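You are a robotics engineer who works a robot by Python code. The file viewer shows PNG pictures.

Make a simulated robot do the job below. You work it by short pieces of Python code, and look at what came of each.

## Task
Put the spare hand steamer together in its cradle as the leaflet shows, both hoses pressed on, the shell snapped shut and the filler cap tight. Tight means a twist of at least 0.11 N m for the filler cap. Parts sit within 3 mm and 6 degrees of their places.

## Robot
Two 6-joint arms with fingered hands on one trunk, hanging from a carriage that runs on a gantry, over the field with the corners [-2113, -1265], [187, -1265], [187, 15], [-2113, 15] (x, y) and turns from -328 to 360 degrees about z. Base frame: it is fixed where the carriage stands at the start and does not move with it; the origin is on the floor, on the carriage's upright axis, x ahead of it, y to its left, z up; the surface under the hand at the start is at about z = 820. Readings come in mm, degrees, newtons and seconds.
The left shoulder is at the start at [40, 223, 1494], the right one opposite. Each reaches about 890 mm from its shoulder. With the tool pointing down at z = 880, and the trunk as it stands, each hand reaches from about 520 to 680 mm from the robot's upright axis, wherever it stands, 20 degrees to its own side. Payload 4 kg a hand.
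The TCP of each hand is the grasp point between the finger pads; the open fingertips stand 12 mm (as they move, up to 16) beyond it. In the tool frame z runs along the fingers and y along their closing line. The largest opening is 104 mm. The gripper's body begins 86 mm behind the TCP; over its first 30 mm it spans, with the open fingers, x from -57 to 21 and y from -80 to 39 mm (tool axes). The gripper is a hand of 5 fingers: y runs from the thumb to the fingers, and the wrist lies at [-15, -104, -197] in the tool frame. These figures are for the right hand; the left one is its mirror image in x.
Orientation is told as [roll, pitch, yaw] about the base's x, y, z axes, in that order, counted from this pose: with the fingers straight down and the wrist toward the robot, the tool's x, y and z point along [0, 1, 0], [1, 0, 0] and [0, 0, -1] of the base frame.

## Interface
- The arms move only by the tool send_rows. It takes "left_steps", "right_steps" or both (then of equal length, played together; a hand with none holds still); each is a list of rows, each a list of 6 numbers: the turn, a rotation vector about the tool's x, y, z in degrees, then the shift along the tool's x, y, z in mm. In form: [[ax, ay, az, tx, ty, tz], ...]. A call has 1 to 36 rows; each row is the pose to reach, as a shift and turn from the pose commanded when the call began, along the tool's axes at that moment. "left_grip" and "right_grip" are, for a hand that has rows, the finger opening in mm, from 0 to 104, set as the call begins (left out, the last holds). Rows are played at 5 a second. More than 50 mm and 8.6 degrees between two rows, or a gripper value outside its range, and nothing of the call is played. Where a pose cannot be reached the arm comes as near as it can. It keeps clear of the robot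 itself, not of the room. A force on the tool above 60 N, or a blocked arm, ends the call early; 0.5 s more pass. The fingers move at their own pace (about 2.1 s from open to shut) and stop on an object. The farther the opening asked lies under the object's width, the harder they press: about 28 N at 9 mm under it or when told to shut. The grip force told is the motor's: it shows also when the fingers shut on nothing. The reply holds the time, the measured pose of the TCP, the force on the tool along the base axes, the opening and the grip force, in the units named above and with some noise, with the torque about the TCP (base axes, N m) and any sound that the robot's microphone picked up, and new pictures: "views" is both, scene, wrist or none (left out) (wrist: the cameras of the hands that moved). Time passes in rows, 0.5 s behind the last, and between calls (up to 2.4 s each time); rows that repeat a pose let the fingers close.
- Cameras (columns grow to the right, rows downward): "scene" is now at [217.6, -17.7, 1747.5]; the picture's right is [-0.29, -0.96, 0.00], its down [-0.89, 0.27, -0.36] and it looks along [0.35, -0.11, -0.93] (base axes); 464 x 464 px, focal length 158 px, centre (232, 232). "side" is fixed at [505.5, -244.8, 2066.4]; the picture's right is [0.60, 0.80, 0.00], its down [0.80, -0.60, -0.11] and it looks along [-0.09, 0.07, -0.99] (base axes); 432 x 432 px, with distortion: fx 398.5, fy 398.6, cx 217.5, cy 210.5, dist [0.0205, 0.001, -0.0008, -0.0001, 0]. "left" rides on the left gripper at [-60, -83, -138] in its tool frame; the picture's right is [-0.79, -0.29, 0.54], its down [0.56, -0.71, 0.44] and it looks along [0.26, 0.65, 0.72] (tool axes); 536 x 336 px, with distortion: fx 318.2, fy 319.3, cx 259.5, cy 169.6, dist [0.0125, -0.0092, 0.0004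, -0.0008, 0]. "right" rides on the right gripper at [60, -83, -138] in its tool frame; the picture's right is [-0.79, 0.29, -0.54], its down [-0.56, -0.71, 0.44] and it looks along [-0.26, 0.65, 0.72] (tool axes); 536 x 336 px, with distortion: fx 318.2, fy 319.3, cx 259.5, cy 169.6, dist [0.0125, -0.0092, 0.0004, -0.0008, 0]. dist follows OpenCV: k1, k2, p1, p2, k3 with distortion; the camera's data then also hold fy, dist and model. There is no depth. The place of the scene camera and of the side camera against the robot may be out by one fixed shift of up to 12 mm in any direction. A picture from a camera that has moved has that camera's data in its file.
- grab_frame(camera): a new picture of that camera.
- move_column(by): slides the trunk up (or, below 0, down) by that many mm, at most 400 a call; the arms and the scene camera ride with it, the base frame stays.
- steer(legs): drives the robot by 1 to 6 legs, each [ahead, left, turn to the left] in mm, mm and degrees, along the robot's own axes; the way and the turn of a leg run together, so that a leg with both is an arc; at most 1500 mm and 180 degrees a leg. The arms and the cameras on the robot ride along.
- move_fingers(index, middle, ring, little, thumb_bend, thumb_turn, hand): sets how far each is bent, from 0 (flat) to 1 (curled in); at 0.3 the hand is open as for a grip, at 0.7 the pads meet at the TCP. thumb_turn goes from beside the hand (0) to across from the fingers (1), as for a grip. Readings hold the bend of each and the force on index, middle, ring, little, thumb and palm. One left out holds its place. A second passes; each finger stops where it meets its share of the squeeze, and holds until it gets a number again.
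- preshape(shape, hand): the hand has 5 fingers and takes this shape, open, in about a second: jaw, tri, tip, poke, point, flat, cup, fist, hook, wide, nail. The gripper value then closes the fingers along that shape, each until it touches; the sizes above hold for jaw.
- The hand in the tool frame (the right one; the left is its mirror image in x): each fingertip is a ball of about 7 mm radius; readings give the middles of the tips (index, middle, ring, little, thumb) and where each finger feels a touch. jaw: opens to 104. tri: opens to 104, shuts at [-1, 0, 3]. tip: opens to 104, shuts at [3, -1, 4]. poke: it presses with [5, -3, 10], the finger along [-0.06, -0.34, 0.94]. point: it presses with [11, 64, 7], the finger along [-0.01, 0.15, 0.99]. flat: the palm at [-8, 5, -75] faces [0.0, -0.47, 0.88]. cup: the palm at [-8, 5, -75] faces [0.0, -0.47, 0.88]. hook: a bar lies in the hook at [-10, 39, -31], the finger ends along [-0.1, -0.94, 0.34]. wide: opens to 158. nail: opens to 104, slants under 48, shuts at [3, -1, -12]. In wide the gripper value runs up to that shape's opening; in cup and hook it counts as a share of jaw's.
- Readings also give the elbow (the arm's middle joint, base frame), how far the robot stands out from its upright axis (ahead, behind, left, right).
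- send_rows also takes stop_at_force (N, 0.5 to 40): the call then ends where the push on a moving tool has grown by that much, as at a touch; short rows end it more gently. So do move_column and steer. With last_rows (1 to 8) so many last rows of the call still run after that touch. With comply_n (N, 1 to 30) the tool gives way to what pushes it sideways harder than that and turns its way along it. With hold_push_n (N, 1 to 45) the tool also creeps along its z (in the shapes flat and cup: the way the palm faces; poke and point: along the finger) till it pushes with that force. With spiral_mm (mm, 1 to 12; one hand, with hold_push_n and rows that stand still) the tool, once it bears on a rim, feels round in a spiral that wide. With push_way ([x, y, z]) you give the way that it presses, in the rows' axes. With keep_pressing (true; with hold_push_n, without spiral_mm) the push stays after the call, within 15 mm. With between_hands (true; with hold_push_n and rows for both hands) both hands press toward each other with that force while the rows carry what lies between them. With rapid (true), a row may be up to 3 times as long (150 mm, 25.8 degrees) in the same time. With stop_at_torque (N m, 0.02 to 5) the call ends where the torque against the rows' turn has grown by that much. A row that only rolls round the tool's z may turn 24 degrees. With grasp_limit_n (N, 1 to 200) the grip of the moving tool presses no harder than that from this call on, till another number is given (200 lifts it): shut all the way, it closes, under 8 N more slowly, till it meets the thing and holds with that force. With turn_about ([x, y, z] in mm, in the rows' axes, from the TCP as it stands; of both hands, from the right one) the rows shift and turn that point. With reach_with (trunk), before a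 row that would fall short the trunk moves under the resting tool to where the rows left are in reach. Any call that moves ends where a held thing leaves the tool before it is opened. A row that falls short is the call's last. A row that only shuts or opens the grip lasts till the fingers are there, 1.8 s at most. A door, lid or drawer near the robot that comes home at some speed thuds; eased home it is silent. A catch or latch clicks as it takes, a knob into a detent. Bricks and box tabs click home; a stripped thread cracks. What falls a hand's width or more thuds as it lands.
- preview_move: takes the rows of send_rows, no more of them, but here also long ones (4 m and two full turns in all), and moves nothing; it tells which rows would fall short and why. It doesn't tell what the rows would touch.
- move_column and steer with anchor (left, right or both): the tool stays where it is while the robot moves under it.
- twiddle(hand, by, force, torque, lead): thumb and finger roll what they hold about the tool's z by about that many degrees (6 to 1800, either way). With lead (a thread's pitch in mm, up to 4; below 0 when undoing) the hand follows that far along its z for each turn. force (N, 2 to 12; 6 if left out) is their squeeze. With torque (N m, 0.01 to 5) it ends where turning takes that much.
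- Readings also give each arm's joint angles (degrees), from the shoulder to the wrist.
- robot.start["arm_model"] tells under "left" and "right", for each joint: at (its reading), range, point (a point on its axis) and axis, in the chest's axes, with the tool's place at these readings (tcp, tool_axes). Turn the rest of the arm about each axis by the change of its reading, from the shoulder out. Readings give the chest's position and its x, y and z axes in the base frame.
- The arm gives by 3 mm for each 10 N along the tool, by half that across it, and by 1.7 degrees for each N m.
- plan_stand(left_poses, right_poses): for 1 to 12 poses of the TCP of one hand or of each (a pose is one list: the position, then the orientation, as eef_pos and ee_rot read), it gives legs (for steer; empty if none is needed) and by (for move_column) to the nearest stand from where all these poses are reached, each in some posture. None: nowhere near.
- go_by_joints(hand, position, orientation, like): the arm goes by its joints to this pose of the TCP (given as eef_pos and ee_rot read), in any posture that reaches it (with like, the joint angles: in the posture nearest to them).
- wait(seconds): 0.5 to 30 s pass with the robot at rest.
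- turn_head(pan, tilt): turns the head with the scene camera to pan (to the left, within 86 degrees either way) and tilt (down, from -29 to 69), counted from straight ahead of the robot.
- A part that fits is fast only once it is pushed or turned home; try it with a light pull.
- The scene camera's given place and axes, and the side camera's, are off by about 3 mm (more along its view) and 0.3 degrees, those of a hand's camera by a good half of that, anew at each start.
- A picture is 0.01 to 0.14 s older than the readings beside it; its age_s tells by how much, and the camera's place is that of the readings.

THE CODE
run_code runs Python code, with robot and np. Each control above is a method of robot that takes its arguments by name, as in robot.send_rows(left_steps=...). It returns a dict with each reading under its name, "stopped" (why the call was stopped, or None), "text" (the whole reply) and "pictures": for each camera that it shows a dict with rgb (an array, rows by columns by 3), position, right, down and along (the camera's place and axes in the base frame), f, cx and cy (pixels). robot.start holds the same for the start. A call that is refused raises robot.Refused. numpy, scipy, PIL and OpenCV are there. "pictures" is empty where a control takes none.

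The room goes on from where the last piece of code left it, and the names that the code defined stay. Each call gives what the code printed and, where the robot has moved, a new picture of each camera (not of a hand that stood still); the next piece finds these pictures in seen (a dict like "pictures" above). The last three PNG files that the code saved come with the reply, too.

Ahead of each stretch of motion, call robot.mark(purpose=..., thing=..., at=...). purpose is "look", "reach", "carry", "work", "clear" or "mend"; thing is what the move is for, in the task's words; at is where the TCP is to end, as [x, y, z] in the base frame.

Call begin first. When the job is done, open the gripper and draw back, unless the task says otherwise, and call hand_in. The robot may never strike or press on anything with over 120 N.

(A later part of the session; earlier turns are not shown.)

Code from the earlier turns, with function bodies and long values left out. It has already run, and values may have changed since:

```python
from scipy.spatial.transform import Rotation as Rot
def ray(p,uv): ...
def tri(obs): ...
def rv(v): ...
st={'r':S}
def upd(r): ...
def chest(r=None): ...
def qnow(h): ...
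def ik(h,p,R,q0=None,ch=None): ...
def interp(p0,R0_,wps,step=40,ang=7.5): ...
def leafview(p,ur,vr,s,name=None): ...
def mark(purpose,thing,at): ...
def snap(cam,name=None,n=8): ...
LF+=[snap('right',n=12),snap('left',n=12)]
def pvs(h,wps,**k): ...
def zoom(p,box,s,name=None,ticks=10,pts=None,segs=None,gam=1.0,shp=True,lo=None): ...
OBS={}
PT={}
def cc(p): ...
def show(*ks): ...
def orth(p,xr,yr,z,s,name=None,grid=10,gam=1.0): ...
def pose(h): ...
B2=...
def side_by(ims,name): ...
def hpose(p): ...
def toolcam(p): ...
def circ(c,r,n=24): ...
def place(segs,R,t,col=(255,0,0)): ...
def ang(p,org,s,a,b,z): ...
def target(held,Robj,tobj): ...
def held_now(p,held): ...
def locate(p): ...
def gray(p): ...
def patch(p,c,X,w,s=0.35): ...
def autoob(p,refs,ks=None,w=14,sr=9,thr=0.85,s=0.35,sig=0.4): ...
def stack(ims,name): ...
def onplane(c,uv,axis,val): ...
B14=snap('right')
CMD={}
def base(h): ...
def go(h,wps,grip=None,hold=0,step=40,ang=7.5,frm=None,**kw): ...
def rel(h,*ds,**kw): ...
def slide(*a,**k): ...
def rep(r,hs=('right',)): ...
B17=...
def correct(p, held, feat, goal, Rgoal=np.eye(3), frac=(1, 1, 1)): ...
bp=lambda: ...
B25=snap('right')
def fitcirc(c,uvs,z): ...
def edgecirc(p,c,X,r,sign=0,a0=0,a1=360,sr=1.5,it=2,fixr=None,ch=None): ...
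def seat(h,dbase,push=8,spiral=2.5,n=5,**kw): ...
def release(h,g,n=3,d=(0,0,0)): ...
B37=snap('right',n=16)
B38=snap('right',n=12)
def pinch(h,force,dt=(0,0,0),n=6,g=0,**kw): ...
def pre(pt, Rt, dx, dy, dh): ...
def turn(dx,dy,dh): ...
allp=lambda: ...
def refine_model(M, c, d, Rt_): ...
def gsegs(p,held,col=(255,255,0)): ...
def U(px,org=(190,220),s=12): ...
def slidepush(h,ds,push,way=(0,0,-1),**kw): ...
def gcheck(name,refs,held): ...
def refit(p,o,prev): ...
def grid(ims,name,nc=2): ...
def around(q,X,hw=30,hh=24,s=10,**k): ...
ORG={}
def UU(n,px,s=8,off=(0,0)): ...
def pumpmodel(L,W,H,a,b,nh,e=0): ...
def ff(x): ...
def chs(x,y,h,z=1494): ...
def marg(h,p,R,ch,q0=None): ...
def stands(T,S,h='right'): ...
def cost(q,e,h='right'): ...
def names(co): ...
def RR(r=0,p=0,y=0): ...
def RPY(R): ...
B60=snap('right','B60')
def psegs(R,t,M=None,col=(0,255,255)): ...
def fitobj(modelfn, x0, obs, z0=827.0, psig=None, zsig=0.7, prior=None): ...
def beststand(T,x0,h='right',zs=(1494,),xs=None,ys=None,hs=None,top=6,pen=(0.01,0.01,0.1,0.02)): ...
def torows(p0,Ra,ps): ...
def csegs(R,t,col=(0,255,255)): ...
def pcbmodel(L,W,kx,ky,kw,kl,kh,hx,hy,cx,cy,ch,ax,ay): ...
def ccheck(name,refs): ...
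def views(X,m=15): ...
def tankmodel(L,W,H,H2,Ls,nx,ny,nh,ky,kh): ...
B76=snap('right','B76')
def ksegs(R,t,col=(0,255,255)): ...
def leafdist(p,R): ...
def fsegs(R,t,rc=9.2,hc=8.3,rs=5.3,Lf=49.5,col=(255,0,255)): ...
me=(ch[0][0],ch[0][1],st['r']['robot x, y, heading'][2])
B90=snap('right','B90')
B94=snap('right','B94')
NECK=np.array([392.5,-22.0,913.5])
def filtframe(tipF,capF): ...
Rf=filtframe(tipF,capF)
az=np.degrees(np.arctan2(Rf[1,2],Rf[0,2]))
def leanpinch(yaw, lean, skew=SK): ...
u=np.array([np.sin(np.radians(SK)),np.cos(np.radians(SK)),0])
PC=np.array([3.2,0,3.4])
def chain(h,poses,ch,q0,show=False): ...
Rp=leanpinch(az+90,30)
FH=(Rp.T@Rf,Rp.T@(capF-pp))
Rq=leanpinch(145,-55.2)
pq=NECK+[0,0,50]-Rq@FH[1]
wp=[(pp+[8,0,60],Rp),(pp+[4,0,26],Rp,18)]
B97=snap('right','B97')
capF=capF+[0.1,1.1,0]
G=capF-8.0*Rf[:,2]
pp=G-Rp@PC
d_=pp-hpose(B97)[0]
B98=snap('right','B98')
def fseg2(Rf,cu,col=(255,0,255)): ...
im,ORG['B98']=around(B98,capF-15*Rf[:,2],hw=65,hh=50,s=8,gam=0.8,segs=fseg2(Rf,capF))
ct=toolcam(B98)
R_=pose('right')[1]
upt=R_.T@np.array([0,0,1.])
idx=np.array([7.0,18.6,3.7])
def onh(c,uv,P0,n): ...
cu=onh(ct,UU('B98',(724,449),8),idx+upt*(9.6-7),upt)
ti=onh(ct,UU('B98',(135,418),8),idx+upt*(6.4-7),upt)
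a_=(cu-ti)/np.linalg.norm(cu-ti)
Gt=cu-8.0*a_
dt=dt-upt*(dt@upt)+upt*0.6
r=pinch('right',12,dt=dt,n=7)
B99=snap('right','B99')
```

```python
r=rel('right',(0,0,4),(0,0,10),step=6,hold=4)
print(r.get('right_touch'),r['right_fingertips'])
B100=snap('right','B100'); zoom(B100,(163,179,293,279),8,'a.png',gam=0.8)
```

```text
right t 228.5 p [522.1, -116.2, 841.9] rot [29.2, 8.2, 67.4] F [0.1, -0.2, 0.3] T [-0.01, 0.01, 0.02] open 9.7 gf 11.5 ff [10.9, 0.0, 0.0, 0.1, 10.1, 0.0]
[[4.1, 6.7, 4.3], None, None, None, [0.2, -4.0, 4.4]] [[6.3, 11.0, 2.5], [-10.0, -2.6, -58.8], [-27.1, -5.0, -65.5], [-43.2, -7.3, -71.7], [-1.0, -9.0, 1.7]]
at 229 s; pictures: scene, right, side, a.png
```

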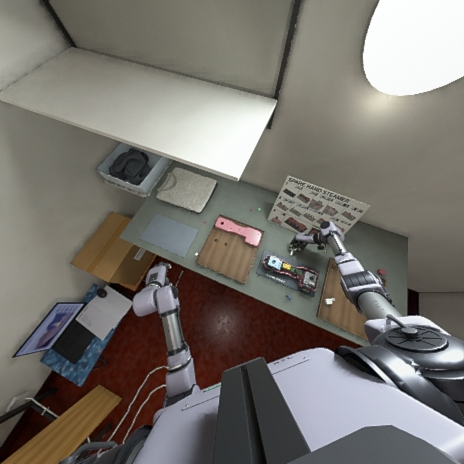

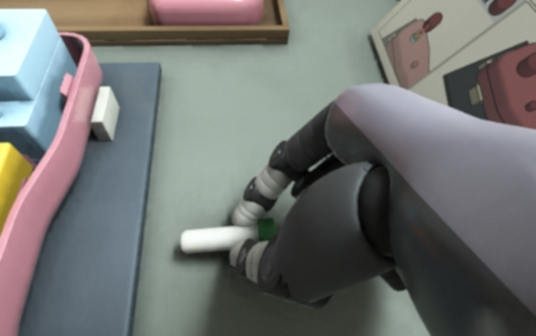

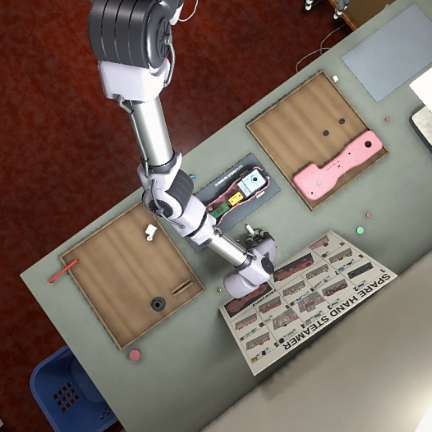

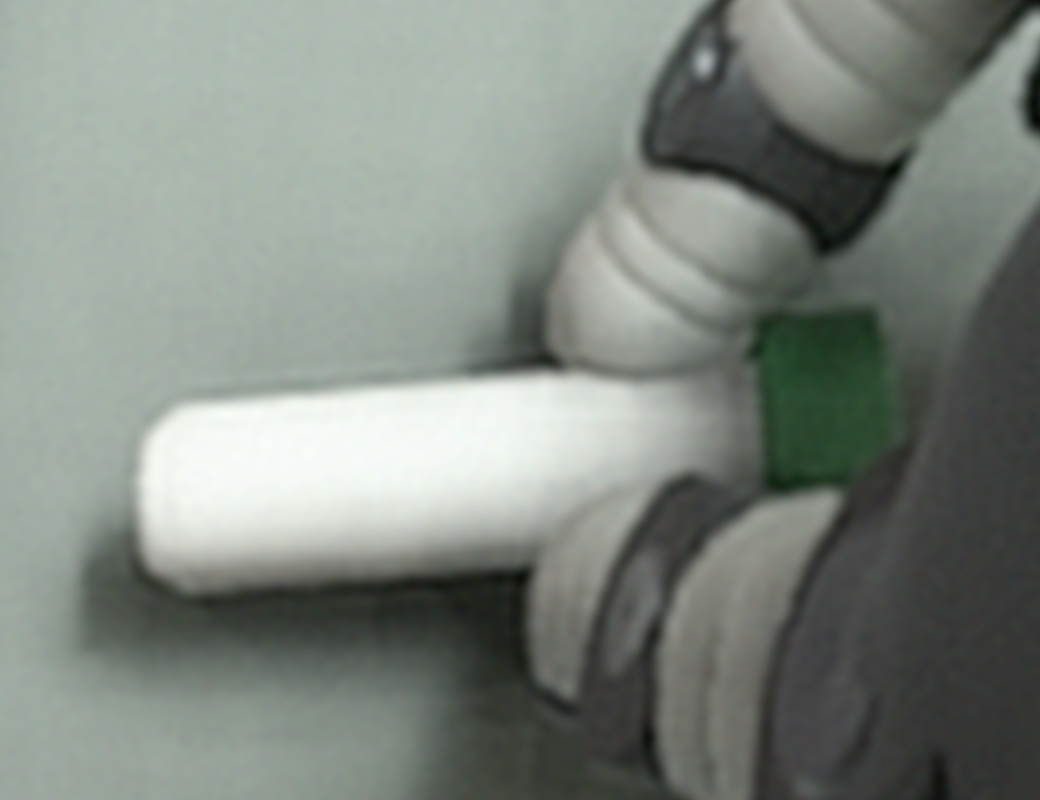

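```python
ct=toolcam(B100)
# axis in the tool frame: through the pinch, square to the pinch line
def axisfit(p,org,s,capu,tipu,P0=np.array([2.2,1.0,5.0]),n=None):
    ct=toolcam(p); o=np.array(org,float)
    cu=onh(ct,o+np.array(capu)/s,P0,n); ti=onh(ct,o+np.array(tipu)/s,P0,n); return cu,ti
nrm=np.cross(a_,u); nrm/=np.linalg.norm(nrm)
cu,ti=axisfit(B100,(163,179),8,(765,455),(165,500),n=nrm); a2=(cu-ti)/np.linalg.norm(cu-ti); print(cu,ti,a2,np.linalg.norm(cu-ti))
def upright(a,psi_like):
    # hand attitude nearest to psi_like that makes the axis a vertical
    w=psi_like@a; ax=np.cross(w,[0,0,1]); return Rot.from_rotvec(ax/np.linalg.norm(ax)*np.arccos(w[2])).as_matrix()@psi_like
Rq=upright(a2,leanpinch(140,-55.2)); print(RPY(Rq))
pq=NECK+[0,0,8]-Rq@ti; print(pq)
p_,R_=pose('right')
Rm=Rot.from_matrix(R_)*Rot.from_rotvec(Rot.from_matrix(R_.T@Rq).as_rotvec()*0.85)
wp=[(p_+[0,0,25],R_,12),(np.array([505,-85,905.]),Rm.as_matrix(),20)]
o=chain('right',[(p_,R_)]+[w[:2] for w in wp]+[(np.array([470,-50,965.]),Rq),(pq+[0,0,8],Rq),(pq,Rq),(pq-[0,0,34],Rq)],chest(),qnow('right'),show=True)
HB2=[(60,-83,-138),(21,-80,-86),(24,20,-50)]
print([[round((p+R@np.array(h))[2]) for h in HB2] for p,R in interp(p_,R_,wp)],[(p+R@np.array(HB2[0])).round() for p,R in interp(p_,R_,wp)][-1])
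```

```text
[-5.24  3.89 -0.52] [ 25.03 -10.22  22.38] [-0.75  0.35 -0.57] 40.494945622961794
[-52.91 -20.39 130.35]
[391.75 -25.36 956.43]
   [ 522. -117.  843.] [  7.  33.  51.  79. -69. -55.] 0.0
   [ 522. -117.  868.] [  2.  36.  61.  81. -70. -48.] 0.0
   [ 521. -114.  871.] [ -2.  37.  67.  83. -66. -52.] 0.0
   [ 519. -112.  874.] [ -5.  38.  71.  86. -62. -57.] 0.0
   [ 518. -109.  877.] [ -9.  39.  75.  89. -58. -64.] 0.0
   [ 516. -106.  880.] [-11.  40.  77.  93. -54. -71.] 0.0
   [ 515. -104.  883.] [-14.  41.  79.  97. -51. -79.] 0.0
   [ 514. -101.  886.] [-16.  42.  80. 102. -48. -88.] 0.0
   [512. -98. 889.] [-17.  42.  81. 108. -47. -98.] 0.0
   [511. -96. 893.] [ -18.   43.   80.  114.  -46. -109.] 0.0
   [509. -93. 896.] [ -19.   43.   79.  120.  -47. -120.] 0.0
   [508. -90. 899.] [ -19.   43.   78.  126.  -48. -131.] 0.0
   [506. -88. 902.] [ -19.   43.   76.  130.  -51. -142.] 0.0
   [505. -85. 905.] [ -18.   42.   73.  134.  -54. -152.] 0.0
   [488. -68. 935.] [ -23.   44.   82.  139.  -51. -158.] 0.0
   [470. -50. 965.] [ -27.   47.   89.  143.  -48. -166.] 0.0
   [444. -42. 965.] [ -30.   46.   93.  142.  -45. -166.] 0.0
   [418. -34. 965.] [ -33.   44.   98.  141.  -42. -166.] 0.0
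   [392. -25. 964.] [ -36.   42.  102.  138.  -40. -166.] 0.0
   [392. -25. 956.] [ -35.   40.  100.  137.  -41. -166.] 0.0
   [392. -25. 922.] [ -31.   35.   92.  133.  -47. -168.] 0.0
[[1011, 947, 903], [1019, 955, 911], [1028, 963, 920], [1026, 962, 925], [1023, 961, 929], [1019, 959, 933], [1013, 956, 936], [1006, 952, 938], [998, 949, 940], [989, 945, 940], [979, 940, 940], [969, 936, 940], [959, 932, 939], [948, 928, 937], [937, 924, 935]] [ 438. -240.  937.]
at 229 s; pictures: none, as the robot has not moved
```

```python
for dpsi in (-40,-30,-20,-10,0,15,30):
    Rz=rv([0,0,dpsi])@Rq; pz=NECK+[0,0,8]-Rz@ti
    print(dpsi,[ (lambda a:(a[0].round(0).astype(int).tolist(),round(a[1],1)))(ik('right',p,Rz,np.array([-33,40,100,130,-40,-160.]),chest())) for p in (pz,pz-[0,0,34])])
```

```text
-40 [([-44, 15, 118, 95, -2, -135], np.float64(11.6)), ([-41, 14, 112, 101, -3, -141], np.float64(20.2))]
-30 [([-42, 29, 112, 141, -9, -171], np.float64(15.2)), ([-39, 26, 105, 139, -14, -171], np.float64(17.3))]
-20 [([-41, 35, 108, 143, -20, -171], np.float64(9.0)), ([-37, 30, 101, 139, -25, -171], np.float64(10.0))]
-10 [([-38, 38, 103, 143, -31, -171], np.float64(1.0)), ([-34, 33, 96, 138, -36, -171], np.float64(2.1))]
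0 [([-35, 40, 100, 137, -41, -166], np.float64(0.0)), ([-31, 35, 92, 133, -47, -168], np.float64(0.0))]
15 [([-28, 41, 94, 128, -58, -161], np.float64(0.0)), ([-24, 36, 86, 124, -63, -164], np.float64(0.0))]
30 [([-19, 39, 87, 120, -77, -159], np.float64(0.0)), ([-14, 35, 79, 115, -81, -163], np.float64(0.0))]
at 229 s; pictures: none, as the robot has not moved
```

```python
Rq=rv([0,0,18])@Rq; pq=NECK+[0,0,8]-Rq@ti
Rm=(Rot.from_matrix(R_)*Rot.from_rotvec(Rot.from_matrix(R_.T@Rq).as_rotvec()*0.8)).as_matrix()
wp=[(p_+[-1,0,14],R_,14),(np.array([495,-75,905.]),Rm,20)]
print(pvs('right',wp),[min(leafdist(p,R)) for p,R in interp(p_,R_,wp)])
mark('carry','filter',[392,-25,922])
r=go('right',wp)
print(r.get('right_touch'),r['right_fingertips'])
B101=snap('right','B101'); zoom(B101,(163,179,293,279),8,'a.png',gam=0.8)
```

```text
every row is in reach [87, 91, 101, 110, 118, 124, 129, 129, 129, 129, 129, 130, 131, 132]
right t 231.6 p [493.8, -75.0, 904.8] rot [-34.4, -25.4, 130.1] F [0.0, 0.5, 0.0] T [-0.01, 0.01, 0.01] open 7.2 gf 11.9 ff [10.6, 0.1, 0.1, 0.0, 10.0, 0.0]
[[4.9, 7.3, 4.3], None, None, None, [0.9, -4.4, 3.9]] [[5.9, 11.8, 3.0], [-10.0, -2.6, -58.8], [-27.1, -5.0, -65.5], [-43.2, -7.3, -71.7], [-0.3, -8.3, 4.2]]
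at 232 s; pictures: scene, right, side, a.png
```

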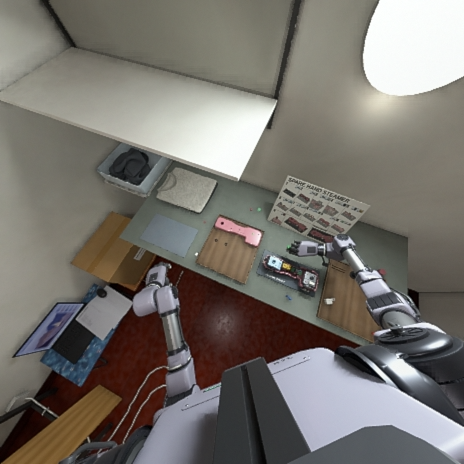

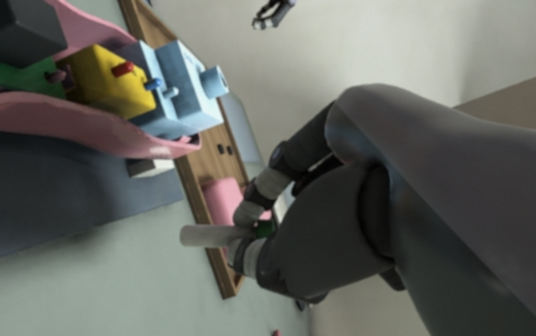

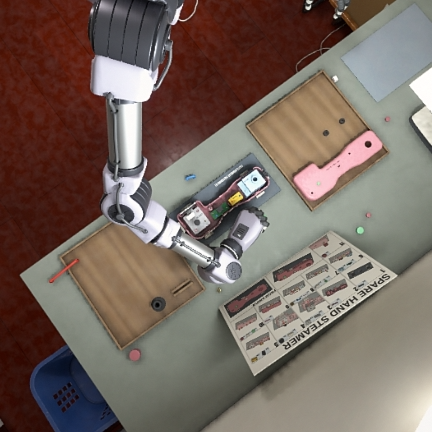

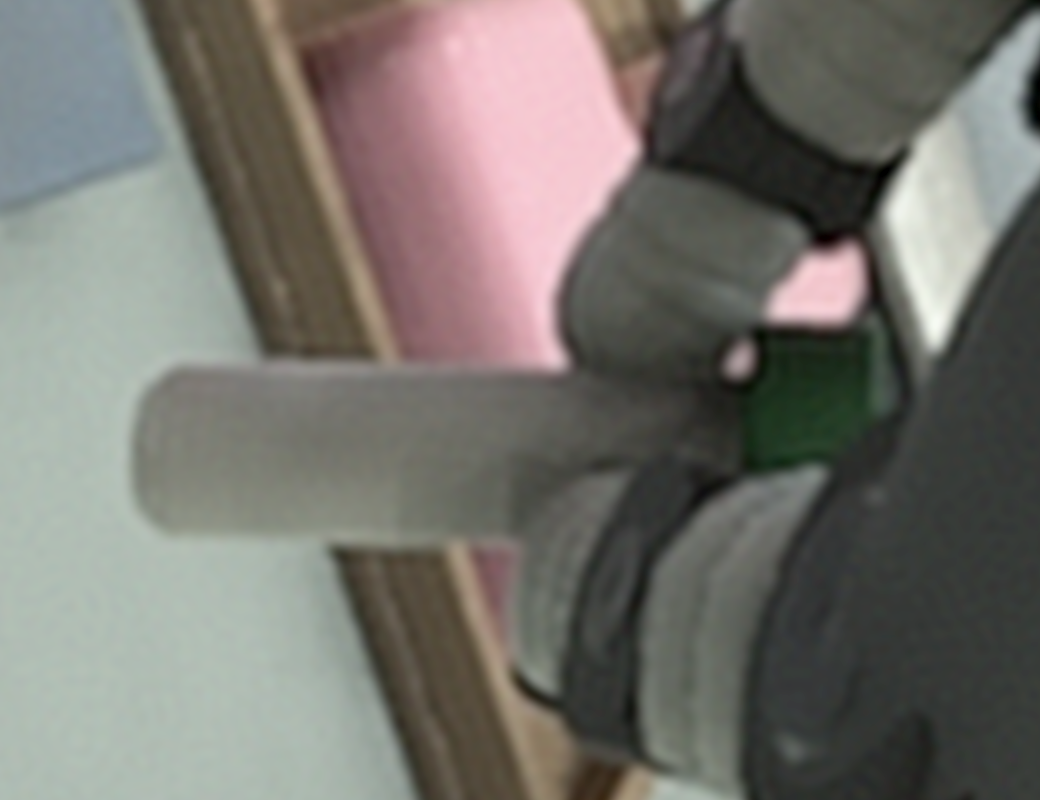

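```python
cu,ti=axisfit(B101,(163,179),8,(748,462),(160,448),n=nrm); a2=(cu-ti)/np.linalg.norm(cu-ti); print(cu,ti,a2,np.linalg.norm(cu-ti))
Rq=upright(a2,Rq); pq=NECK+[0,0,6]-Rq@ti; print(pq,RPY(Rq))
p_,R_=pose('right')
wp=[(np.array([470,-55,965.]),Rq,28),(pq+[8,-3,9],Rq,28),(pq,Rq,10)]
print(chain('right',[(p_,R_)]+[w[:2] for w in wp]+[(pq-[0,0,32],Rq)],chest(),qnow('right')).round(0)[[0,-4,-3,-2,-1]]); print(pvs('right',wp))
r=go('right',wp,hold=1)
print(r.get('right_touch'),r['right_fingertips'])
B102=snap('right','B102')
zoom(cc(B102),(110,170,300,300),5.5,'a.png',gam=0.8,segs=[(circ(NECK,7),(255,0,255)),(circ(NECK,11),(255,0,255)),([NECK-[0,0,14],NECK+[0,0,40]],(255,0,255))],pts={k:tri([(cc(q),OBS[(q['id'],k)][0]) for q in (B90,B94)])[0] for k in('k_uTN','k_uTF','k_uHF','k_sHF','k_sHN','k_n1')})
zoom(B102,(163,179,293,279),8,'b.png',gam=0.8)
```

```text
[-4.52  3.1   0.12] [26.87 -6.97 22.98] [-0.78  0.25 -0.57] 40.12154483483713
[392.86 -25.45 955.38] [-53.93 -14.55 148.66]
[[  -9.   40.   65.  123.  -72. -146.    0.]
 [ -25.   46.   92.  127.  -60. -163.    0.]
 [ -29.   44.   98.  124.  -56. -161.    0.]
 [ -28.   41.   97.  122.  -57. -161.    0.]
 [ -25.   36.   90.  119.  -61. -164.    0.]]
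every row is in reach
right t 233.7 p [392.8, -27.8, 955.3] rot [-54.3, -14.5, 148.7] F [-0.7, 0.6, -0.6] T [0.01, -0.02, 0.03] open 7.2 gf 12.1 ff [10.2, 0.0, 0.0, 0.0, 9.8, 0.0]
[[4.8, 7.5, 4.1], None, None, None, [1.4, -3.6, 4.0]] [[5.9, 11.8, 3.0], [-10.0, -2.6, -58.8], [-27.1, -5.0, -65.5], [-43.2, -7.3, -71.7], [-0.3, -8.3, 4.2]]
at 234 s; pictures: scene, right, side, a.png, b.png
```

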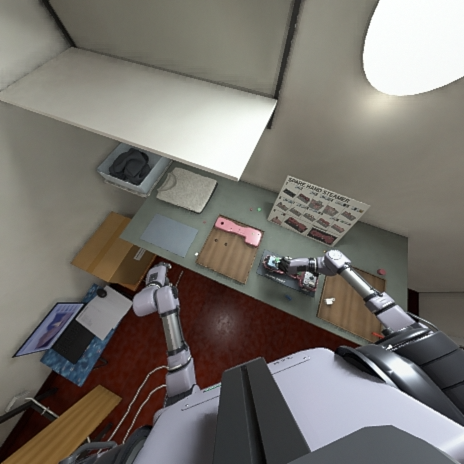

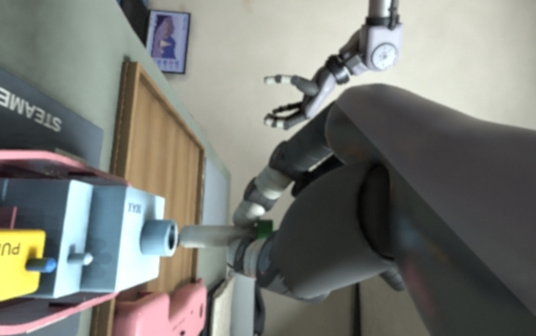

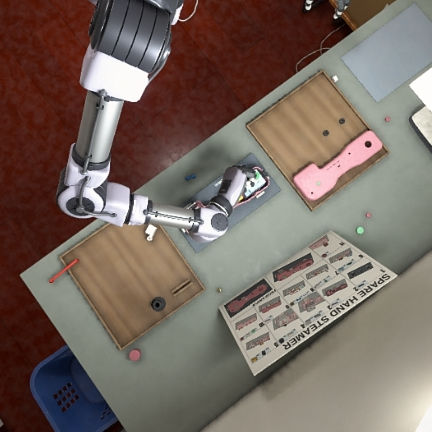

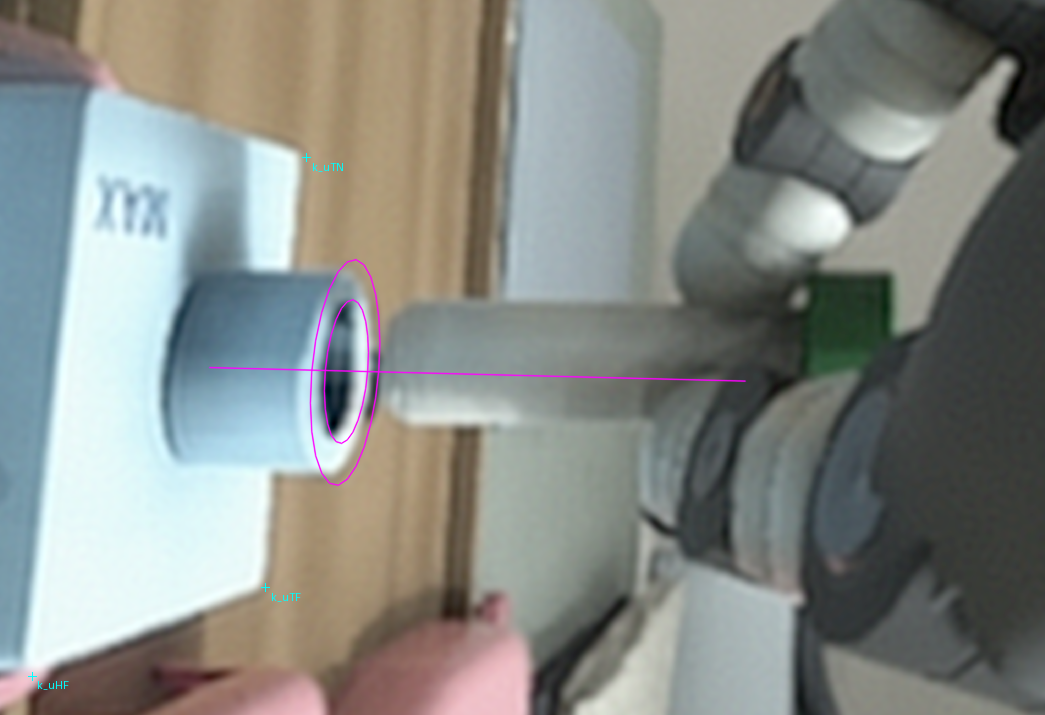

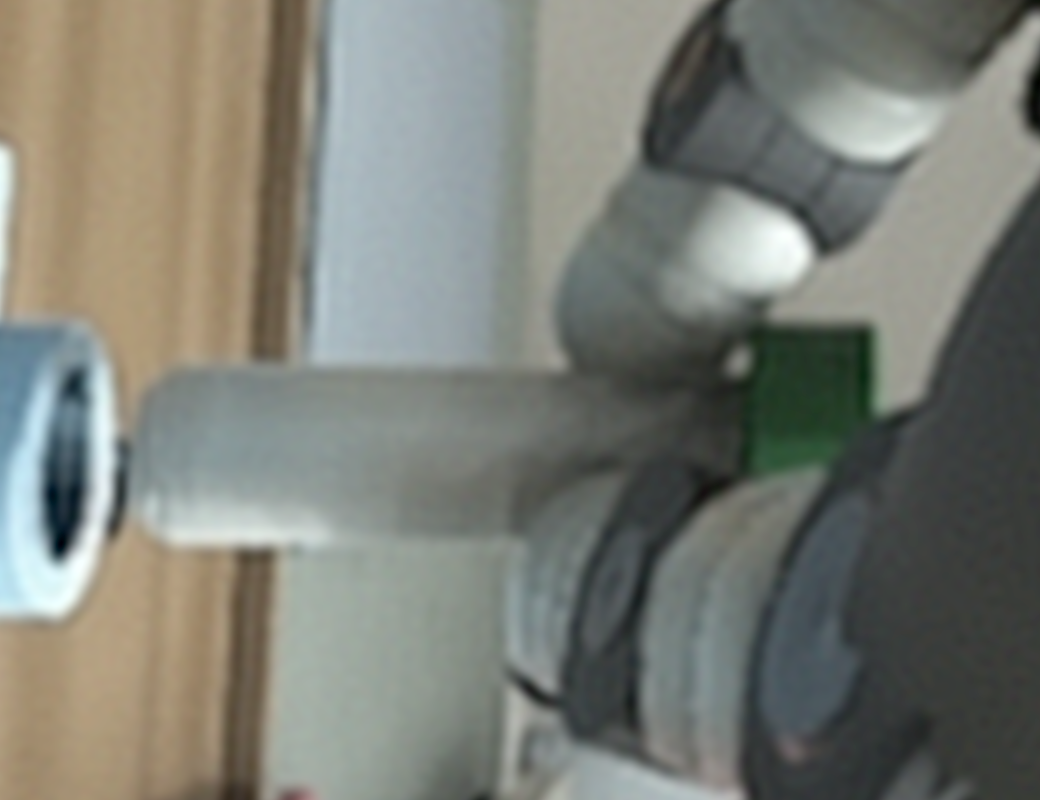

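```python
t_,R_=hpose(B102); print(t_,t_+R_@ti)
r=rel('right',(1.0,2.2,-1.5),(1.0,2.2,-8),(1.0,2.2,-18),(1.0,2.2,-30),stop_at_force=2.2)
print(r.get('right_touch'))
B103=snap('right','B103')
zoom(cc(B103),(130,170,320,300),5.5,'a.png',gam=0.8,segs=[(circ(NECK,7),(255,0,255)),([NECK-[0,0,14],NECK+[0,0,40]],(255,0,255))])
```

```text
[391.4  -27.55 955.34] [391.09 -24.   919.48]
right t 235.4 p [393.9, -24.5, 924.8] rot [-53.9, -14.2, 148.7] F [-0.3, 0.5, -0.5] T [0.0, 0.02, -0.01] open 7.2 gf 12.7 ff [10.0, 0.1, 0.1, 0.0, 9.6, 0.0]
[[4.3, 7.2, 5.5], None, None, None, [0.3, -4.0, 4.2]]
at 235 s; pictures: scene, right, side, a.png
```

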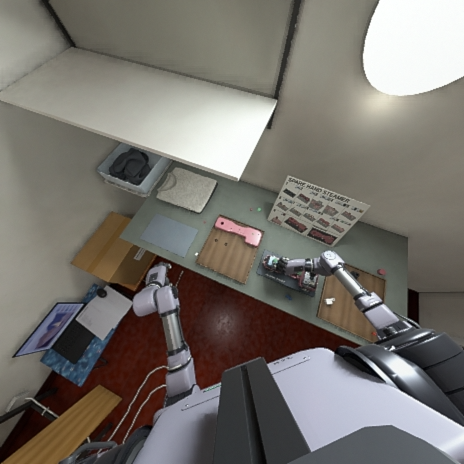

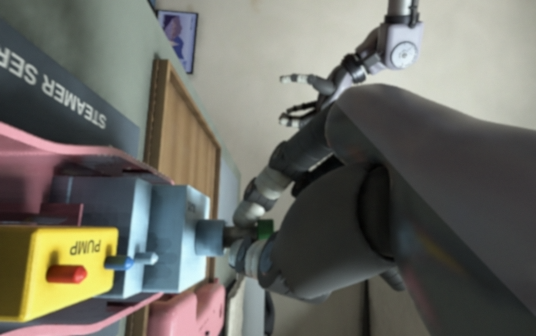

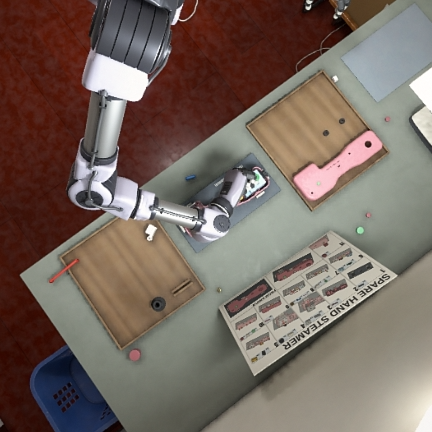

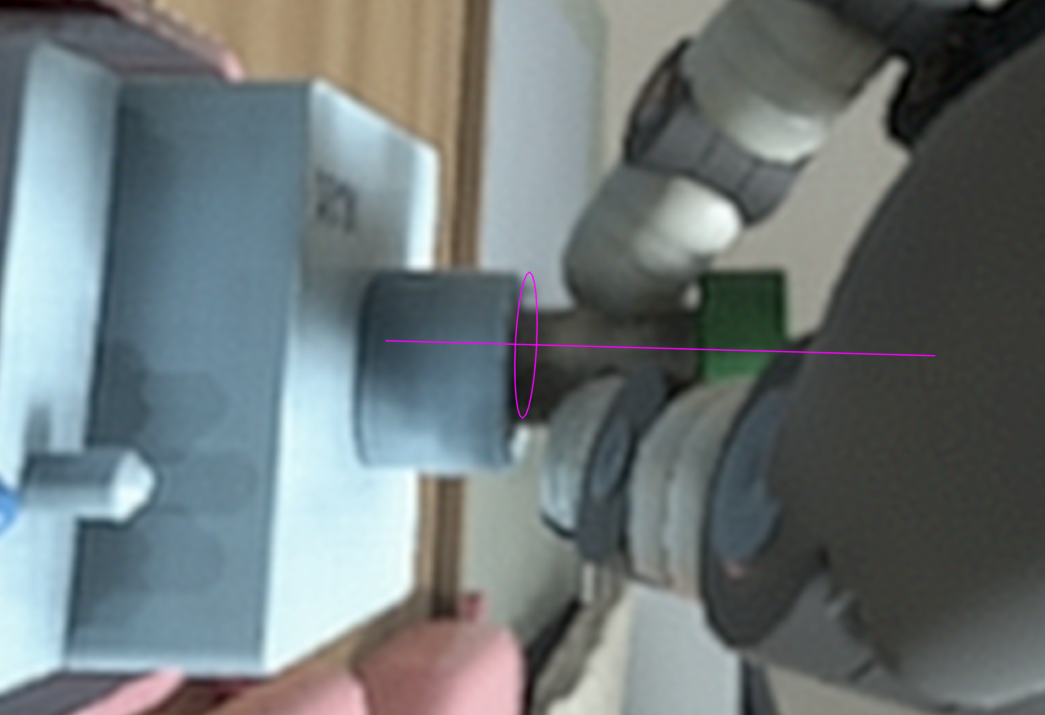

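```python
mark('clear','filter',[392,-50,945])
p_,R_=pose('right')
r=go('right',[(p_+[0,0,-1.5],R_)],hold=3,grip=28,grasp_limit_n=200)
B104=snap('right','B104')
zoom(cc(B104),(130,170,320,300),5.5,'a.png',gam=0.8)
print(r['text'].split('\n')[-1])
```

```text
right t 236.7 p [393.6, -23.6, 923.8] rot [-53.9, -14.2, 148.7] F [0.5, 0.7, 0.4] T [0.02, 0.0, -0.03] open 27.4 gf 0.0 ff [0.0, 0.0, 0.1, 0.0, 0.1, 0.0]
head pan, tilt: [-17.1, 68.8]
at 237 s; pictures: scene, right, side, a.png
```

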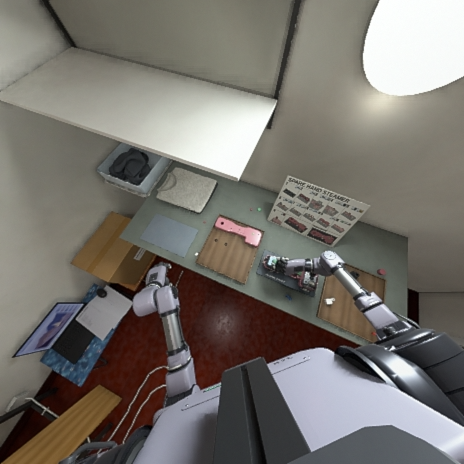

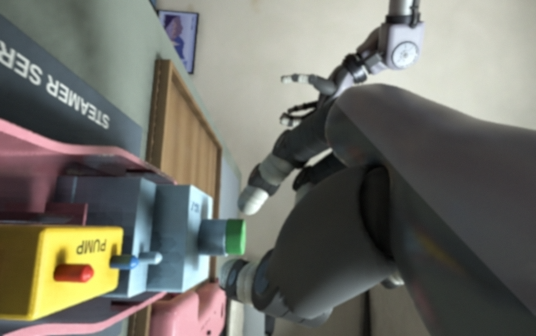

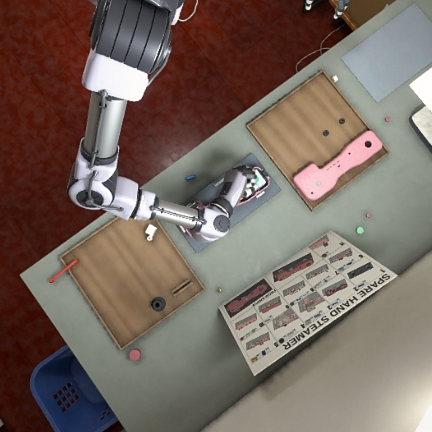

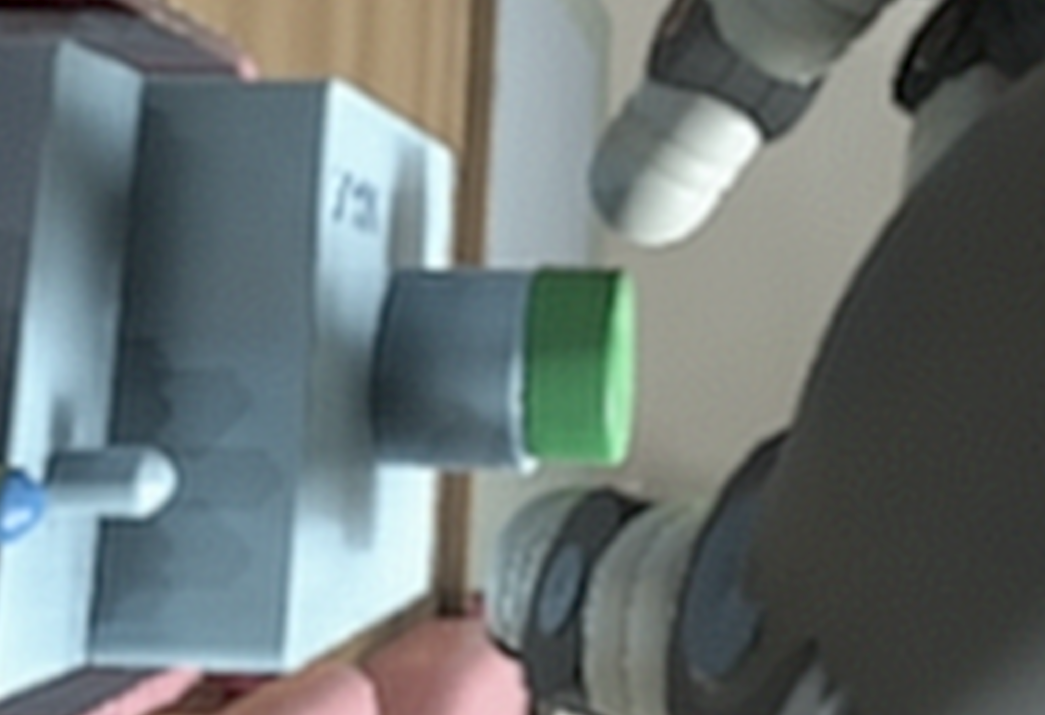

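```python
views([325,-368,838])
```

```text
('B2', [45, 124], [46, -181, 295])
('B3', [45, 125], [46, -181, 295])
('B4', [45, 125], [46, -181, 295])
('B37', [38, 302], [-23, 0, 186])
('B38', [46, 307], [-19, 2, 152])
('B39', [43, 305], [-19, 1, 152])
at 237 s; pictures: none, as the robot has not moved
```

```python
ims=[]
for n in ['B37','B38','B2','B14']:
    im,ORG[n]=around(globals()[n],[325,-368,838],hw=55,hh=45,s=5,gam=1.0); ims.append(im)
print({n:ORG[n] for n in ['B37','B38','B2','B14']}); grid(ims,'a.png')
S5=snap('side','S5',n=16)
side_by([orth(S5,(290,365),(-405,-330),850,7,grid=10),leafview(LF[4],(138,170),(163,187),20)],'b.png')
side_by([leafview(LF[6],(170,250),(95,160),8),leafview(LF[1],(170,250),(95,160),8)],'c.png')
```

```text
{'B37': (np.int64(-17), np.int64(257)), 'B38': (np.int64(-9), np.int64(262)), 'B2': (np.int64(-10), np.int64(79)), 'B14': (np.int64(202), np.int64(151))}
at 237 s; pictures: a.png, b.png, c.png
```

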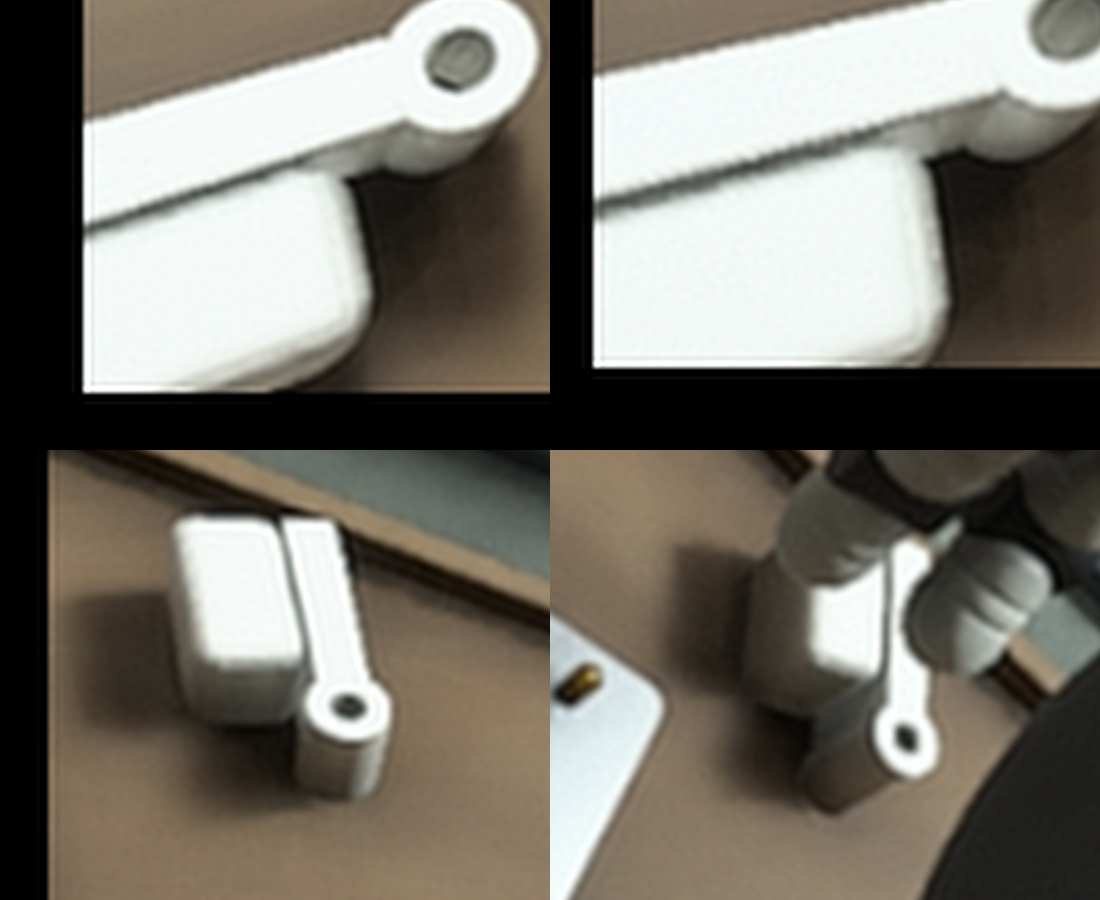

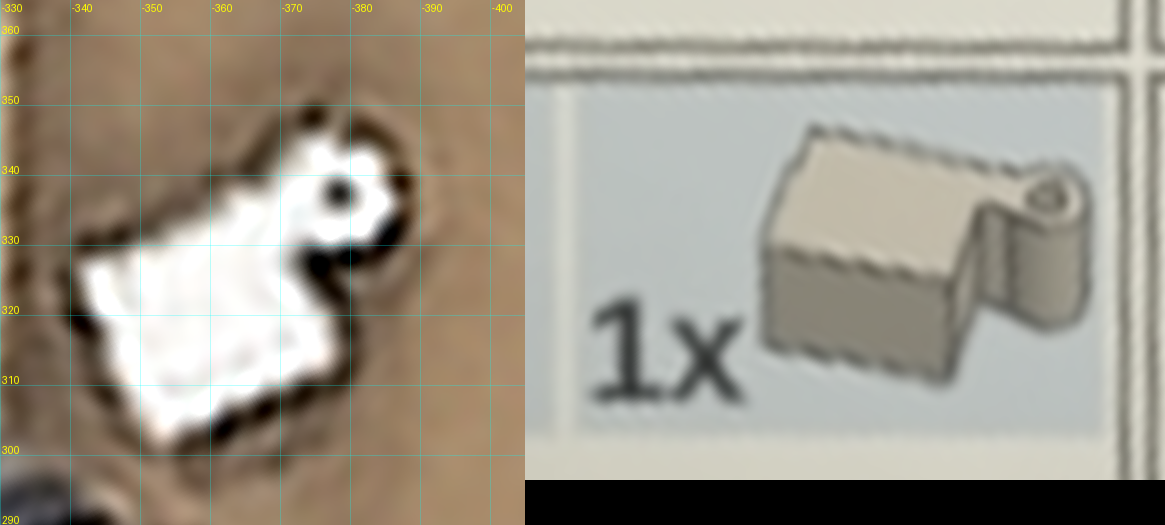

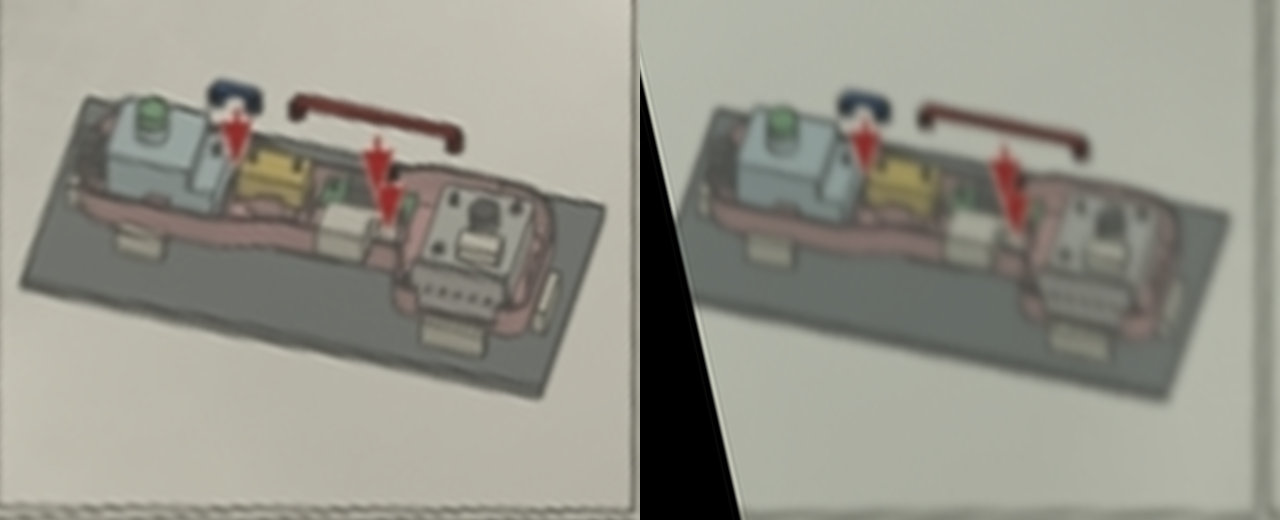

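```python
def trigmodel(H,Lb,wb,y0,y1,xb,hb):
    return {'e1':[0,0,H],'e0':[0,0,0],'bTN':[-wb/2,Lb,H],'bTF':[wb/2,Lb,H],'kTN':[-xb,y1,H-hb],'kHN':[-xb,y0,H-hb],'kHI':[-wb/2,y0,H-hb],'kTI':[-wb/2,y1,H-hb],'kHN0':[-xb,y0,hb],'kTN0':[-xb,y1,hb],'bTF0':[wb/2,Lb,0],'bHF':[wb/2,6,H],'bHN':[-wb/2,6,H]}
g37={k:UU('B37',v,5) for k,v in {'e1':(462,59),'kHN':(378,322),'kHI':(345,166)}.items()}
g2={k:UU('B2',v,5,(0,450)) for k,v in {'e1':(350,707),'bTN':(280,517),'bTF':(337,518),'kTN':(170,515),'kHN':(199,667),'kHI':(305,660),'e0':(338,770),'kHN0':(188,724)}.items()}
g14={k:UU('B14',v,5,(550,450)) for k,v in {'e1':(907,738),'e0':(835,778),'kHN':(806,670)}.items()}
g38={k:UU('B38',v,5,(550,0)) for k,v in {'e1':(1066,24),'kHI':(925,143),'kHN':(955,348)}.items()}
GX=fitobj(trigmodel,[338,-379,22,828,23,40,8,10,39,24,1],[(B37,g37),(B2,g2),(B14,g14),(B38,g38)],z0=828,prior=[10]*7)
TM=trigmodel(*GX[4:])
ims=[]
for q in (B76,B60,B25,B17):
    im,_=around(q,[375,-165,870],hw=55,hh=45,s=5,gam=0.75,segs=[(circ([377.3,-175.7,z],5.5),col) for z,col in ((862,(0,255,255)),)]+[([[377.3,-175.7,862],[377.3,-175.7,896]],(255,255,0))],pts={k:PT[k] for k in ('c_n1','c_n2')}); ims.append(im)
grid(ims,'a.png'); show('c_n')
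```

```text
x [ 339.17 -377.73   27.8   828.25   22.77   39.43   10.49   10.01   40.7    19.61    2.21] +- [0.5 0.5 0.4 0.6 0.6 0.5 0.4 0.2 0.6 0.2 0.5] rms px 0.74 max 2.4
cam shifts [[0.1, -0.5, -0.0, 0.0, -0.0, -0.0], [-0.0, 0.2, 0.3, -0.0, 0.0, -0.0], [-0.6, -0.0, -0.3, -0.0, -0.1, 0.0], [-0.4, 0.0, -0.1, -0.0, -0.0, 0.0]]
c_n1 [ 368.6 -133.6  872.3] [0.3 0.3 1.2]
c_n2 [ 365.8 -133.6  872.4] [0.2 0.2 1.2]
at 237 s; pictures: a.png
```

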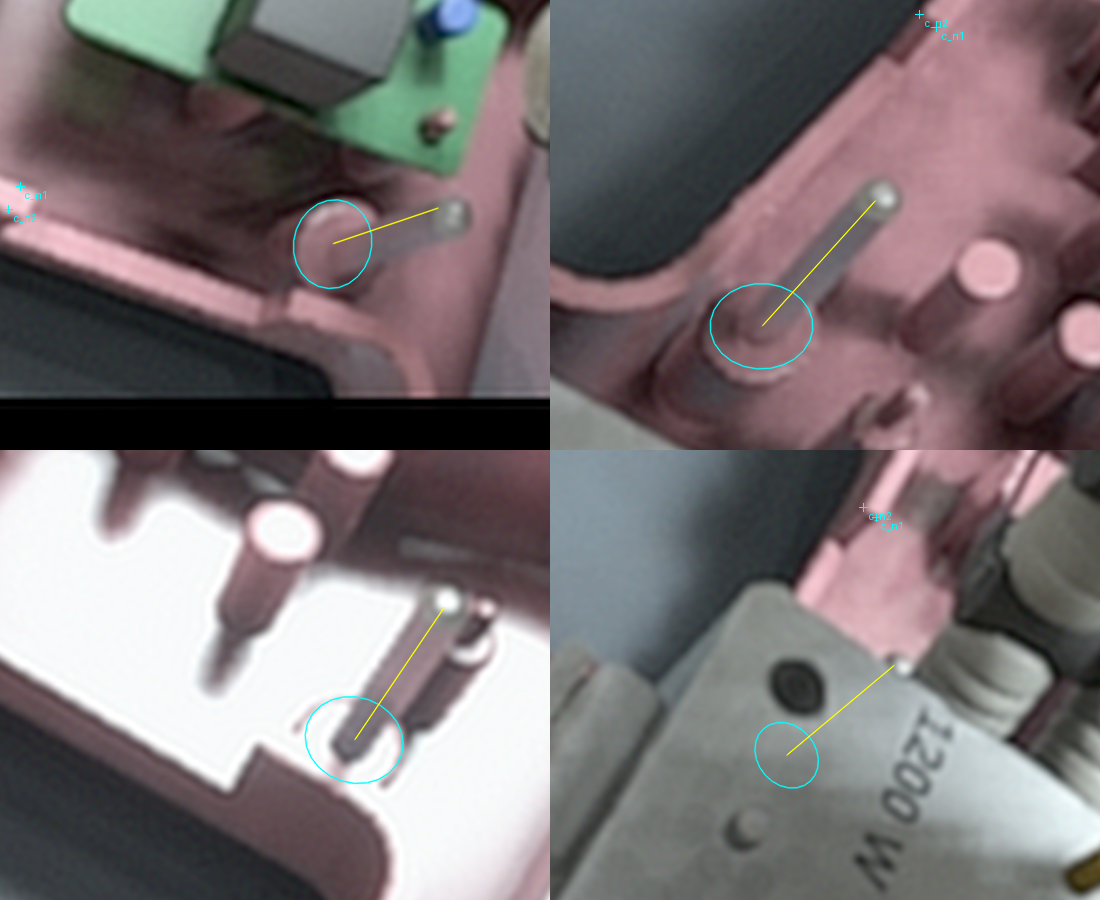

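```python
T7={'pick':([315,-363,846],117),'over':([315,-363,930],117),'high':([362.5,-150,925],90),'place':([362.5,-150,883],90)}
stands(T7,[me])
beststand(T7,(me[0],me[1],me[2],1494),xs=(-70,-15,30),ys=(0,),hs=(0,13,26,40),top=5)
views([261,-644,845]); print(); views([260,-168,835]); print(); views([593,-303,826])
```

```text
(np.float64(-13.5), np.float64(-1.7), 40.1)
    pick [ -48.   52.   79.  115.  -51. -131.] 0.0
    over [ -65.   71.   88.  143.  -43. -140.] 15.5
    high [-49.  47. 117.  64. -32. -50.] 0.0
    place [-43.  39. 109.  67. -38. -61.] 0.0
1.4 (-15, 0, 26, 1494) [-29, 46, 80, 91, -68, -120] [-48, 69, 98, 111, -51, -114] [-27, 30, 113, 59, -63, -62] [-24, 25, 105, 58, -63, -69]
1.9 (30, 0, 26, 1494) [-37, 47, 86, 92, -62, -120] [-58, 73, 104, 115, -40, -118] [-34, 28, 119, 56, -61, -61] [-30, 23, 110, 56, -60, -69]
2.0 (-70, 0, 26, 1494) [-17, 44, 70, 87, -75, -122] [-34, 62, 90, 104, -64, -112] [-17, 31, 106, 62, -67, -64] [-15, 26, 97, 61, -66, -71]
2.7 (-15, 0, 13, 1494) [-9, 34, 76, 70, -86, -120] [-19, 47, 96, 83, -84, -107] [-11, 13, 106, 48, -85, -73] [-9, 11, 98, 47, -80, -79]
3.2 (30, 0, 13, 1494) [-18, 36, 83, 73, -82, -118] [-30, 52, 103, 86, -75, -106] [-18, 12, 113, 47, -83, -73] [-16, 10, 104, 46, -79, -79]

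('B14', [286, 62], [11, -377, 217])
('B15', [334, 56], [-22, -359, 158])
('B16', [334, 55], [-22, -359, 158])
('B17', [86, 118], [74, -146, 234])
('B18', [84, 104], [74, -143, 221])
('B19', [90, 74], [74, -143, 187])
('B20', [74, 75], [99, -168, 233])
('B21', [102, 101], [-80, -112, 176])
('B22', [127, 83], [-87, -92, 142])
('B23', [128, 81], [-87, -92, 139])

('A6', [397, 17], [-313, 126, 267])
('B6', [140, 119], [-169, -32, 221])
('B7', [156, 100], [-156, -21, 178])
('B8', [137, 141], [-155, -19, 231])
('B81', [83, 213], [-98, -34, 275])
at 237 s; pictures: none, as the robot has not moved
```

```python
c_=chest()[0]; dx,dy,dh=-20-c_[0],5-c_[1],20-st['r']['robot x, y, heading'][2]
pt,Rt=pre([345,-300,950],RR(0,0,112),dx,dy,dh); print(pt,RPY(Rt))
p_,R_=pose('right')
wp=[(p_+[0,-18,22],R_,14),(pt,Rt,30)]
print(pvs('right',wp)); print(chain('right',[(p_,R_)]+[w[:2] for w in wp],chest(),qnow('right')).round(0))
r=go('right',wp)
mark('reach','trigger',[315,-363,846])
r=upd(robot.preshape(shape='tri',hand='right'))
r=turn(dx,dy,dh)
B105=snap('right','B105')
```

```text
[ 433.49 -163.59  950.  ] [  0.    0.  132.1]
every row is in reach
[[ -25.   37.   90.  119.  -61. -164.    0.]
 [ -29.   42.   94.  125.  -58. -165.    0.]
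 [ -31.   46.   98.  121.  -55. -156.    0.]
 [ -32.   49.  101.  117.  -52. -146.    0.]
 [ -33.   51.  104.  112.  -51. -136.    0.]
 [ -34.   54.  105.  107.  -51. -126.    0.]
 [ -33.   55.  106.  102.  -54. -116.    0.]
 [ -32.   56.  106.   97.  -57. -107.    0.]
 [ -30.   56.  106.   93.  -63. -100.    0.]
 [ -27.   55.  104.   89.  -69.  -94.    0.]]
right t 239.3 p [434.6, -163.4, 951.7] rot [-0.1, 0.2, 131.9] F [-0.1, -0.4, -0.4] T [-0.01, 0.0, 0.03] open 28.7 gf 0.1 ff [0.0, 0.0, 0.0, 0.0, 0.1, 0.1]
right t 242.0 p [346.8, -298.7, 951.6] rot [0.2, 0.1, 112.0] F [-0.4, 0.2, 0.8] T [0.01, 0.0, -0.01] open 97.2 gf 0.1 ff [0.1, 0.0, 0.0, 0.0, 0.1, 0.0]
left t 242.0 p [252.9, 374.0, 956.6] rot [-0.2, -0.2, 19.9] F [0.1, 0.1, -0.3] T [0.01, -0.01, -0.05] open 70.2 gf 0.0 ff [0.0, 0.1, 0.1, 0.0, 0.1, 0.0]
[-19.8, 7.2, 19.9] [-17.6, 7.1, 1493.7]
at 244 s; pictures: scene, right, left, side
```

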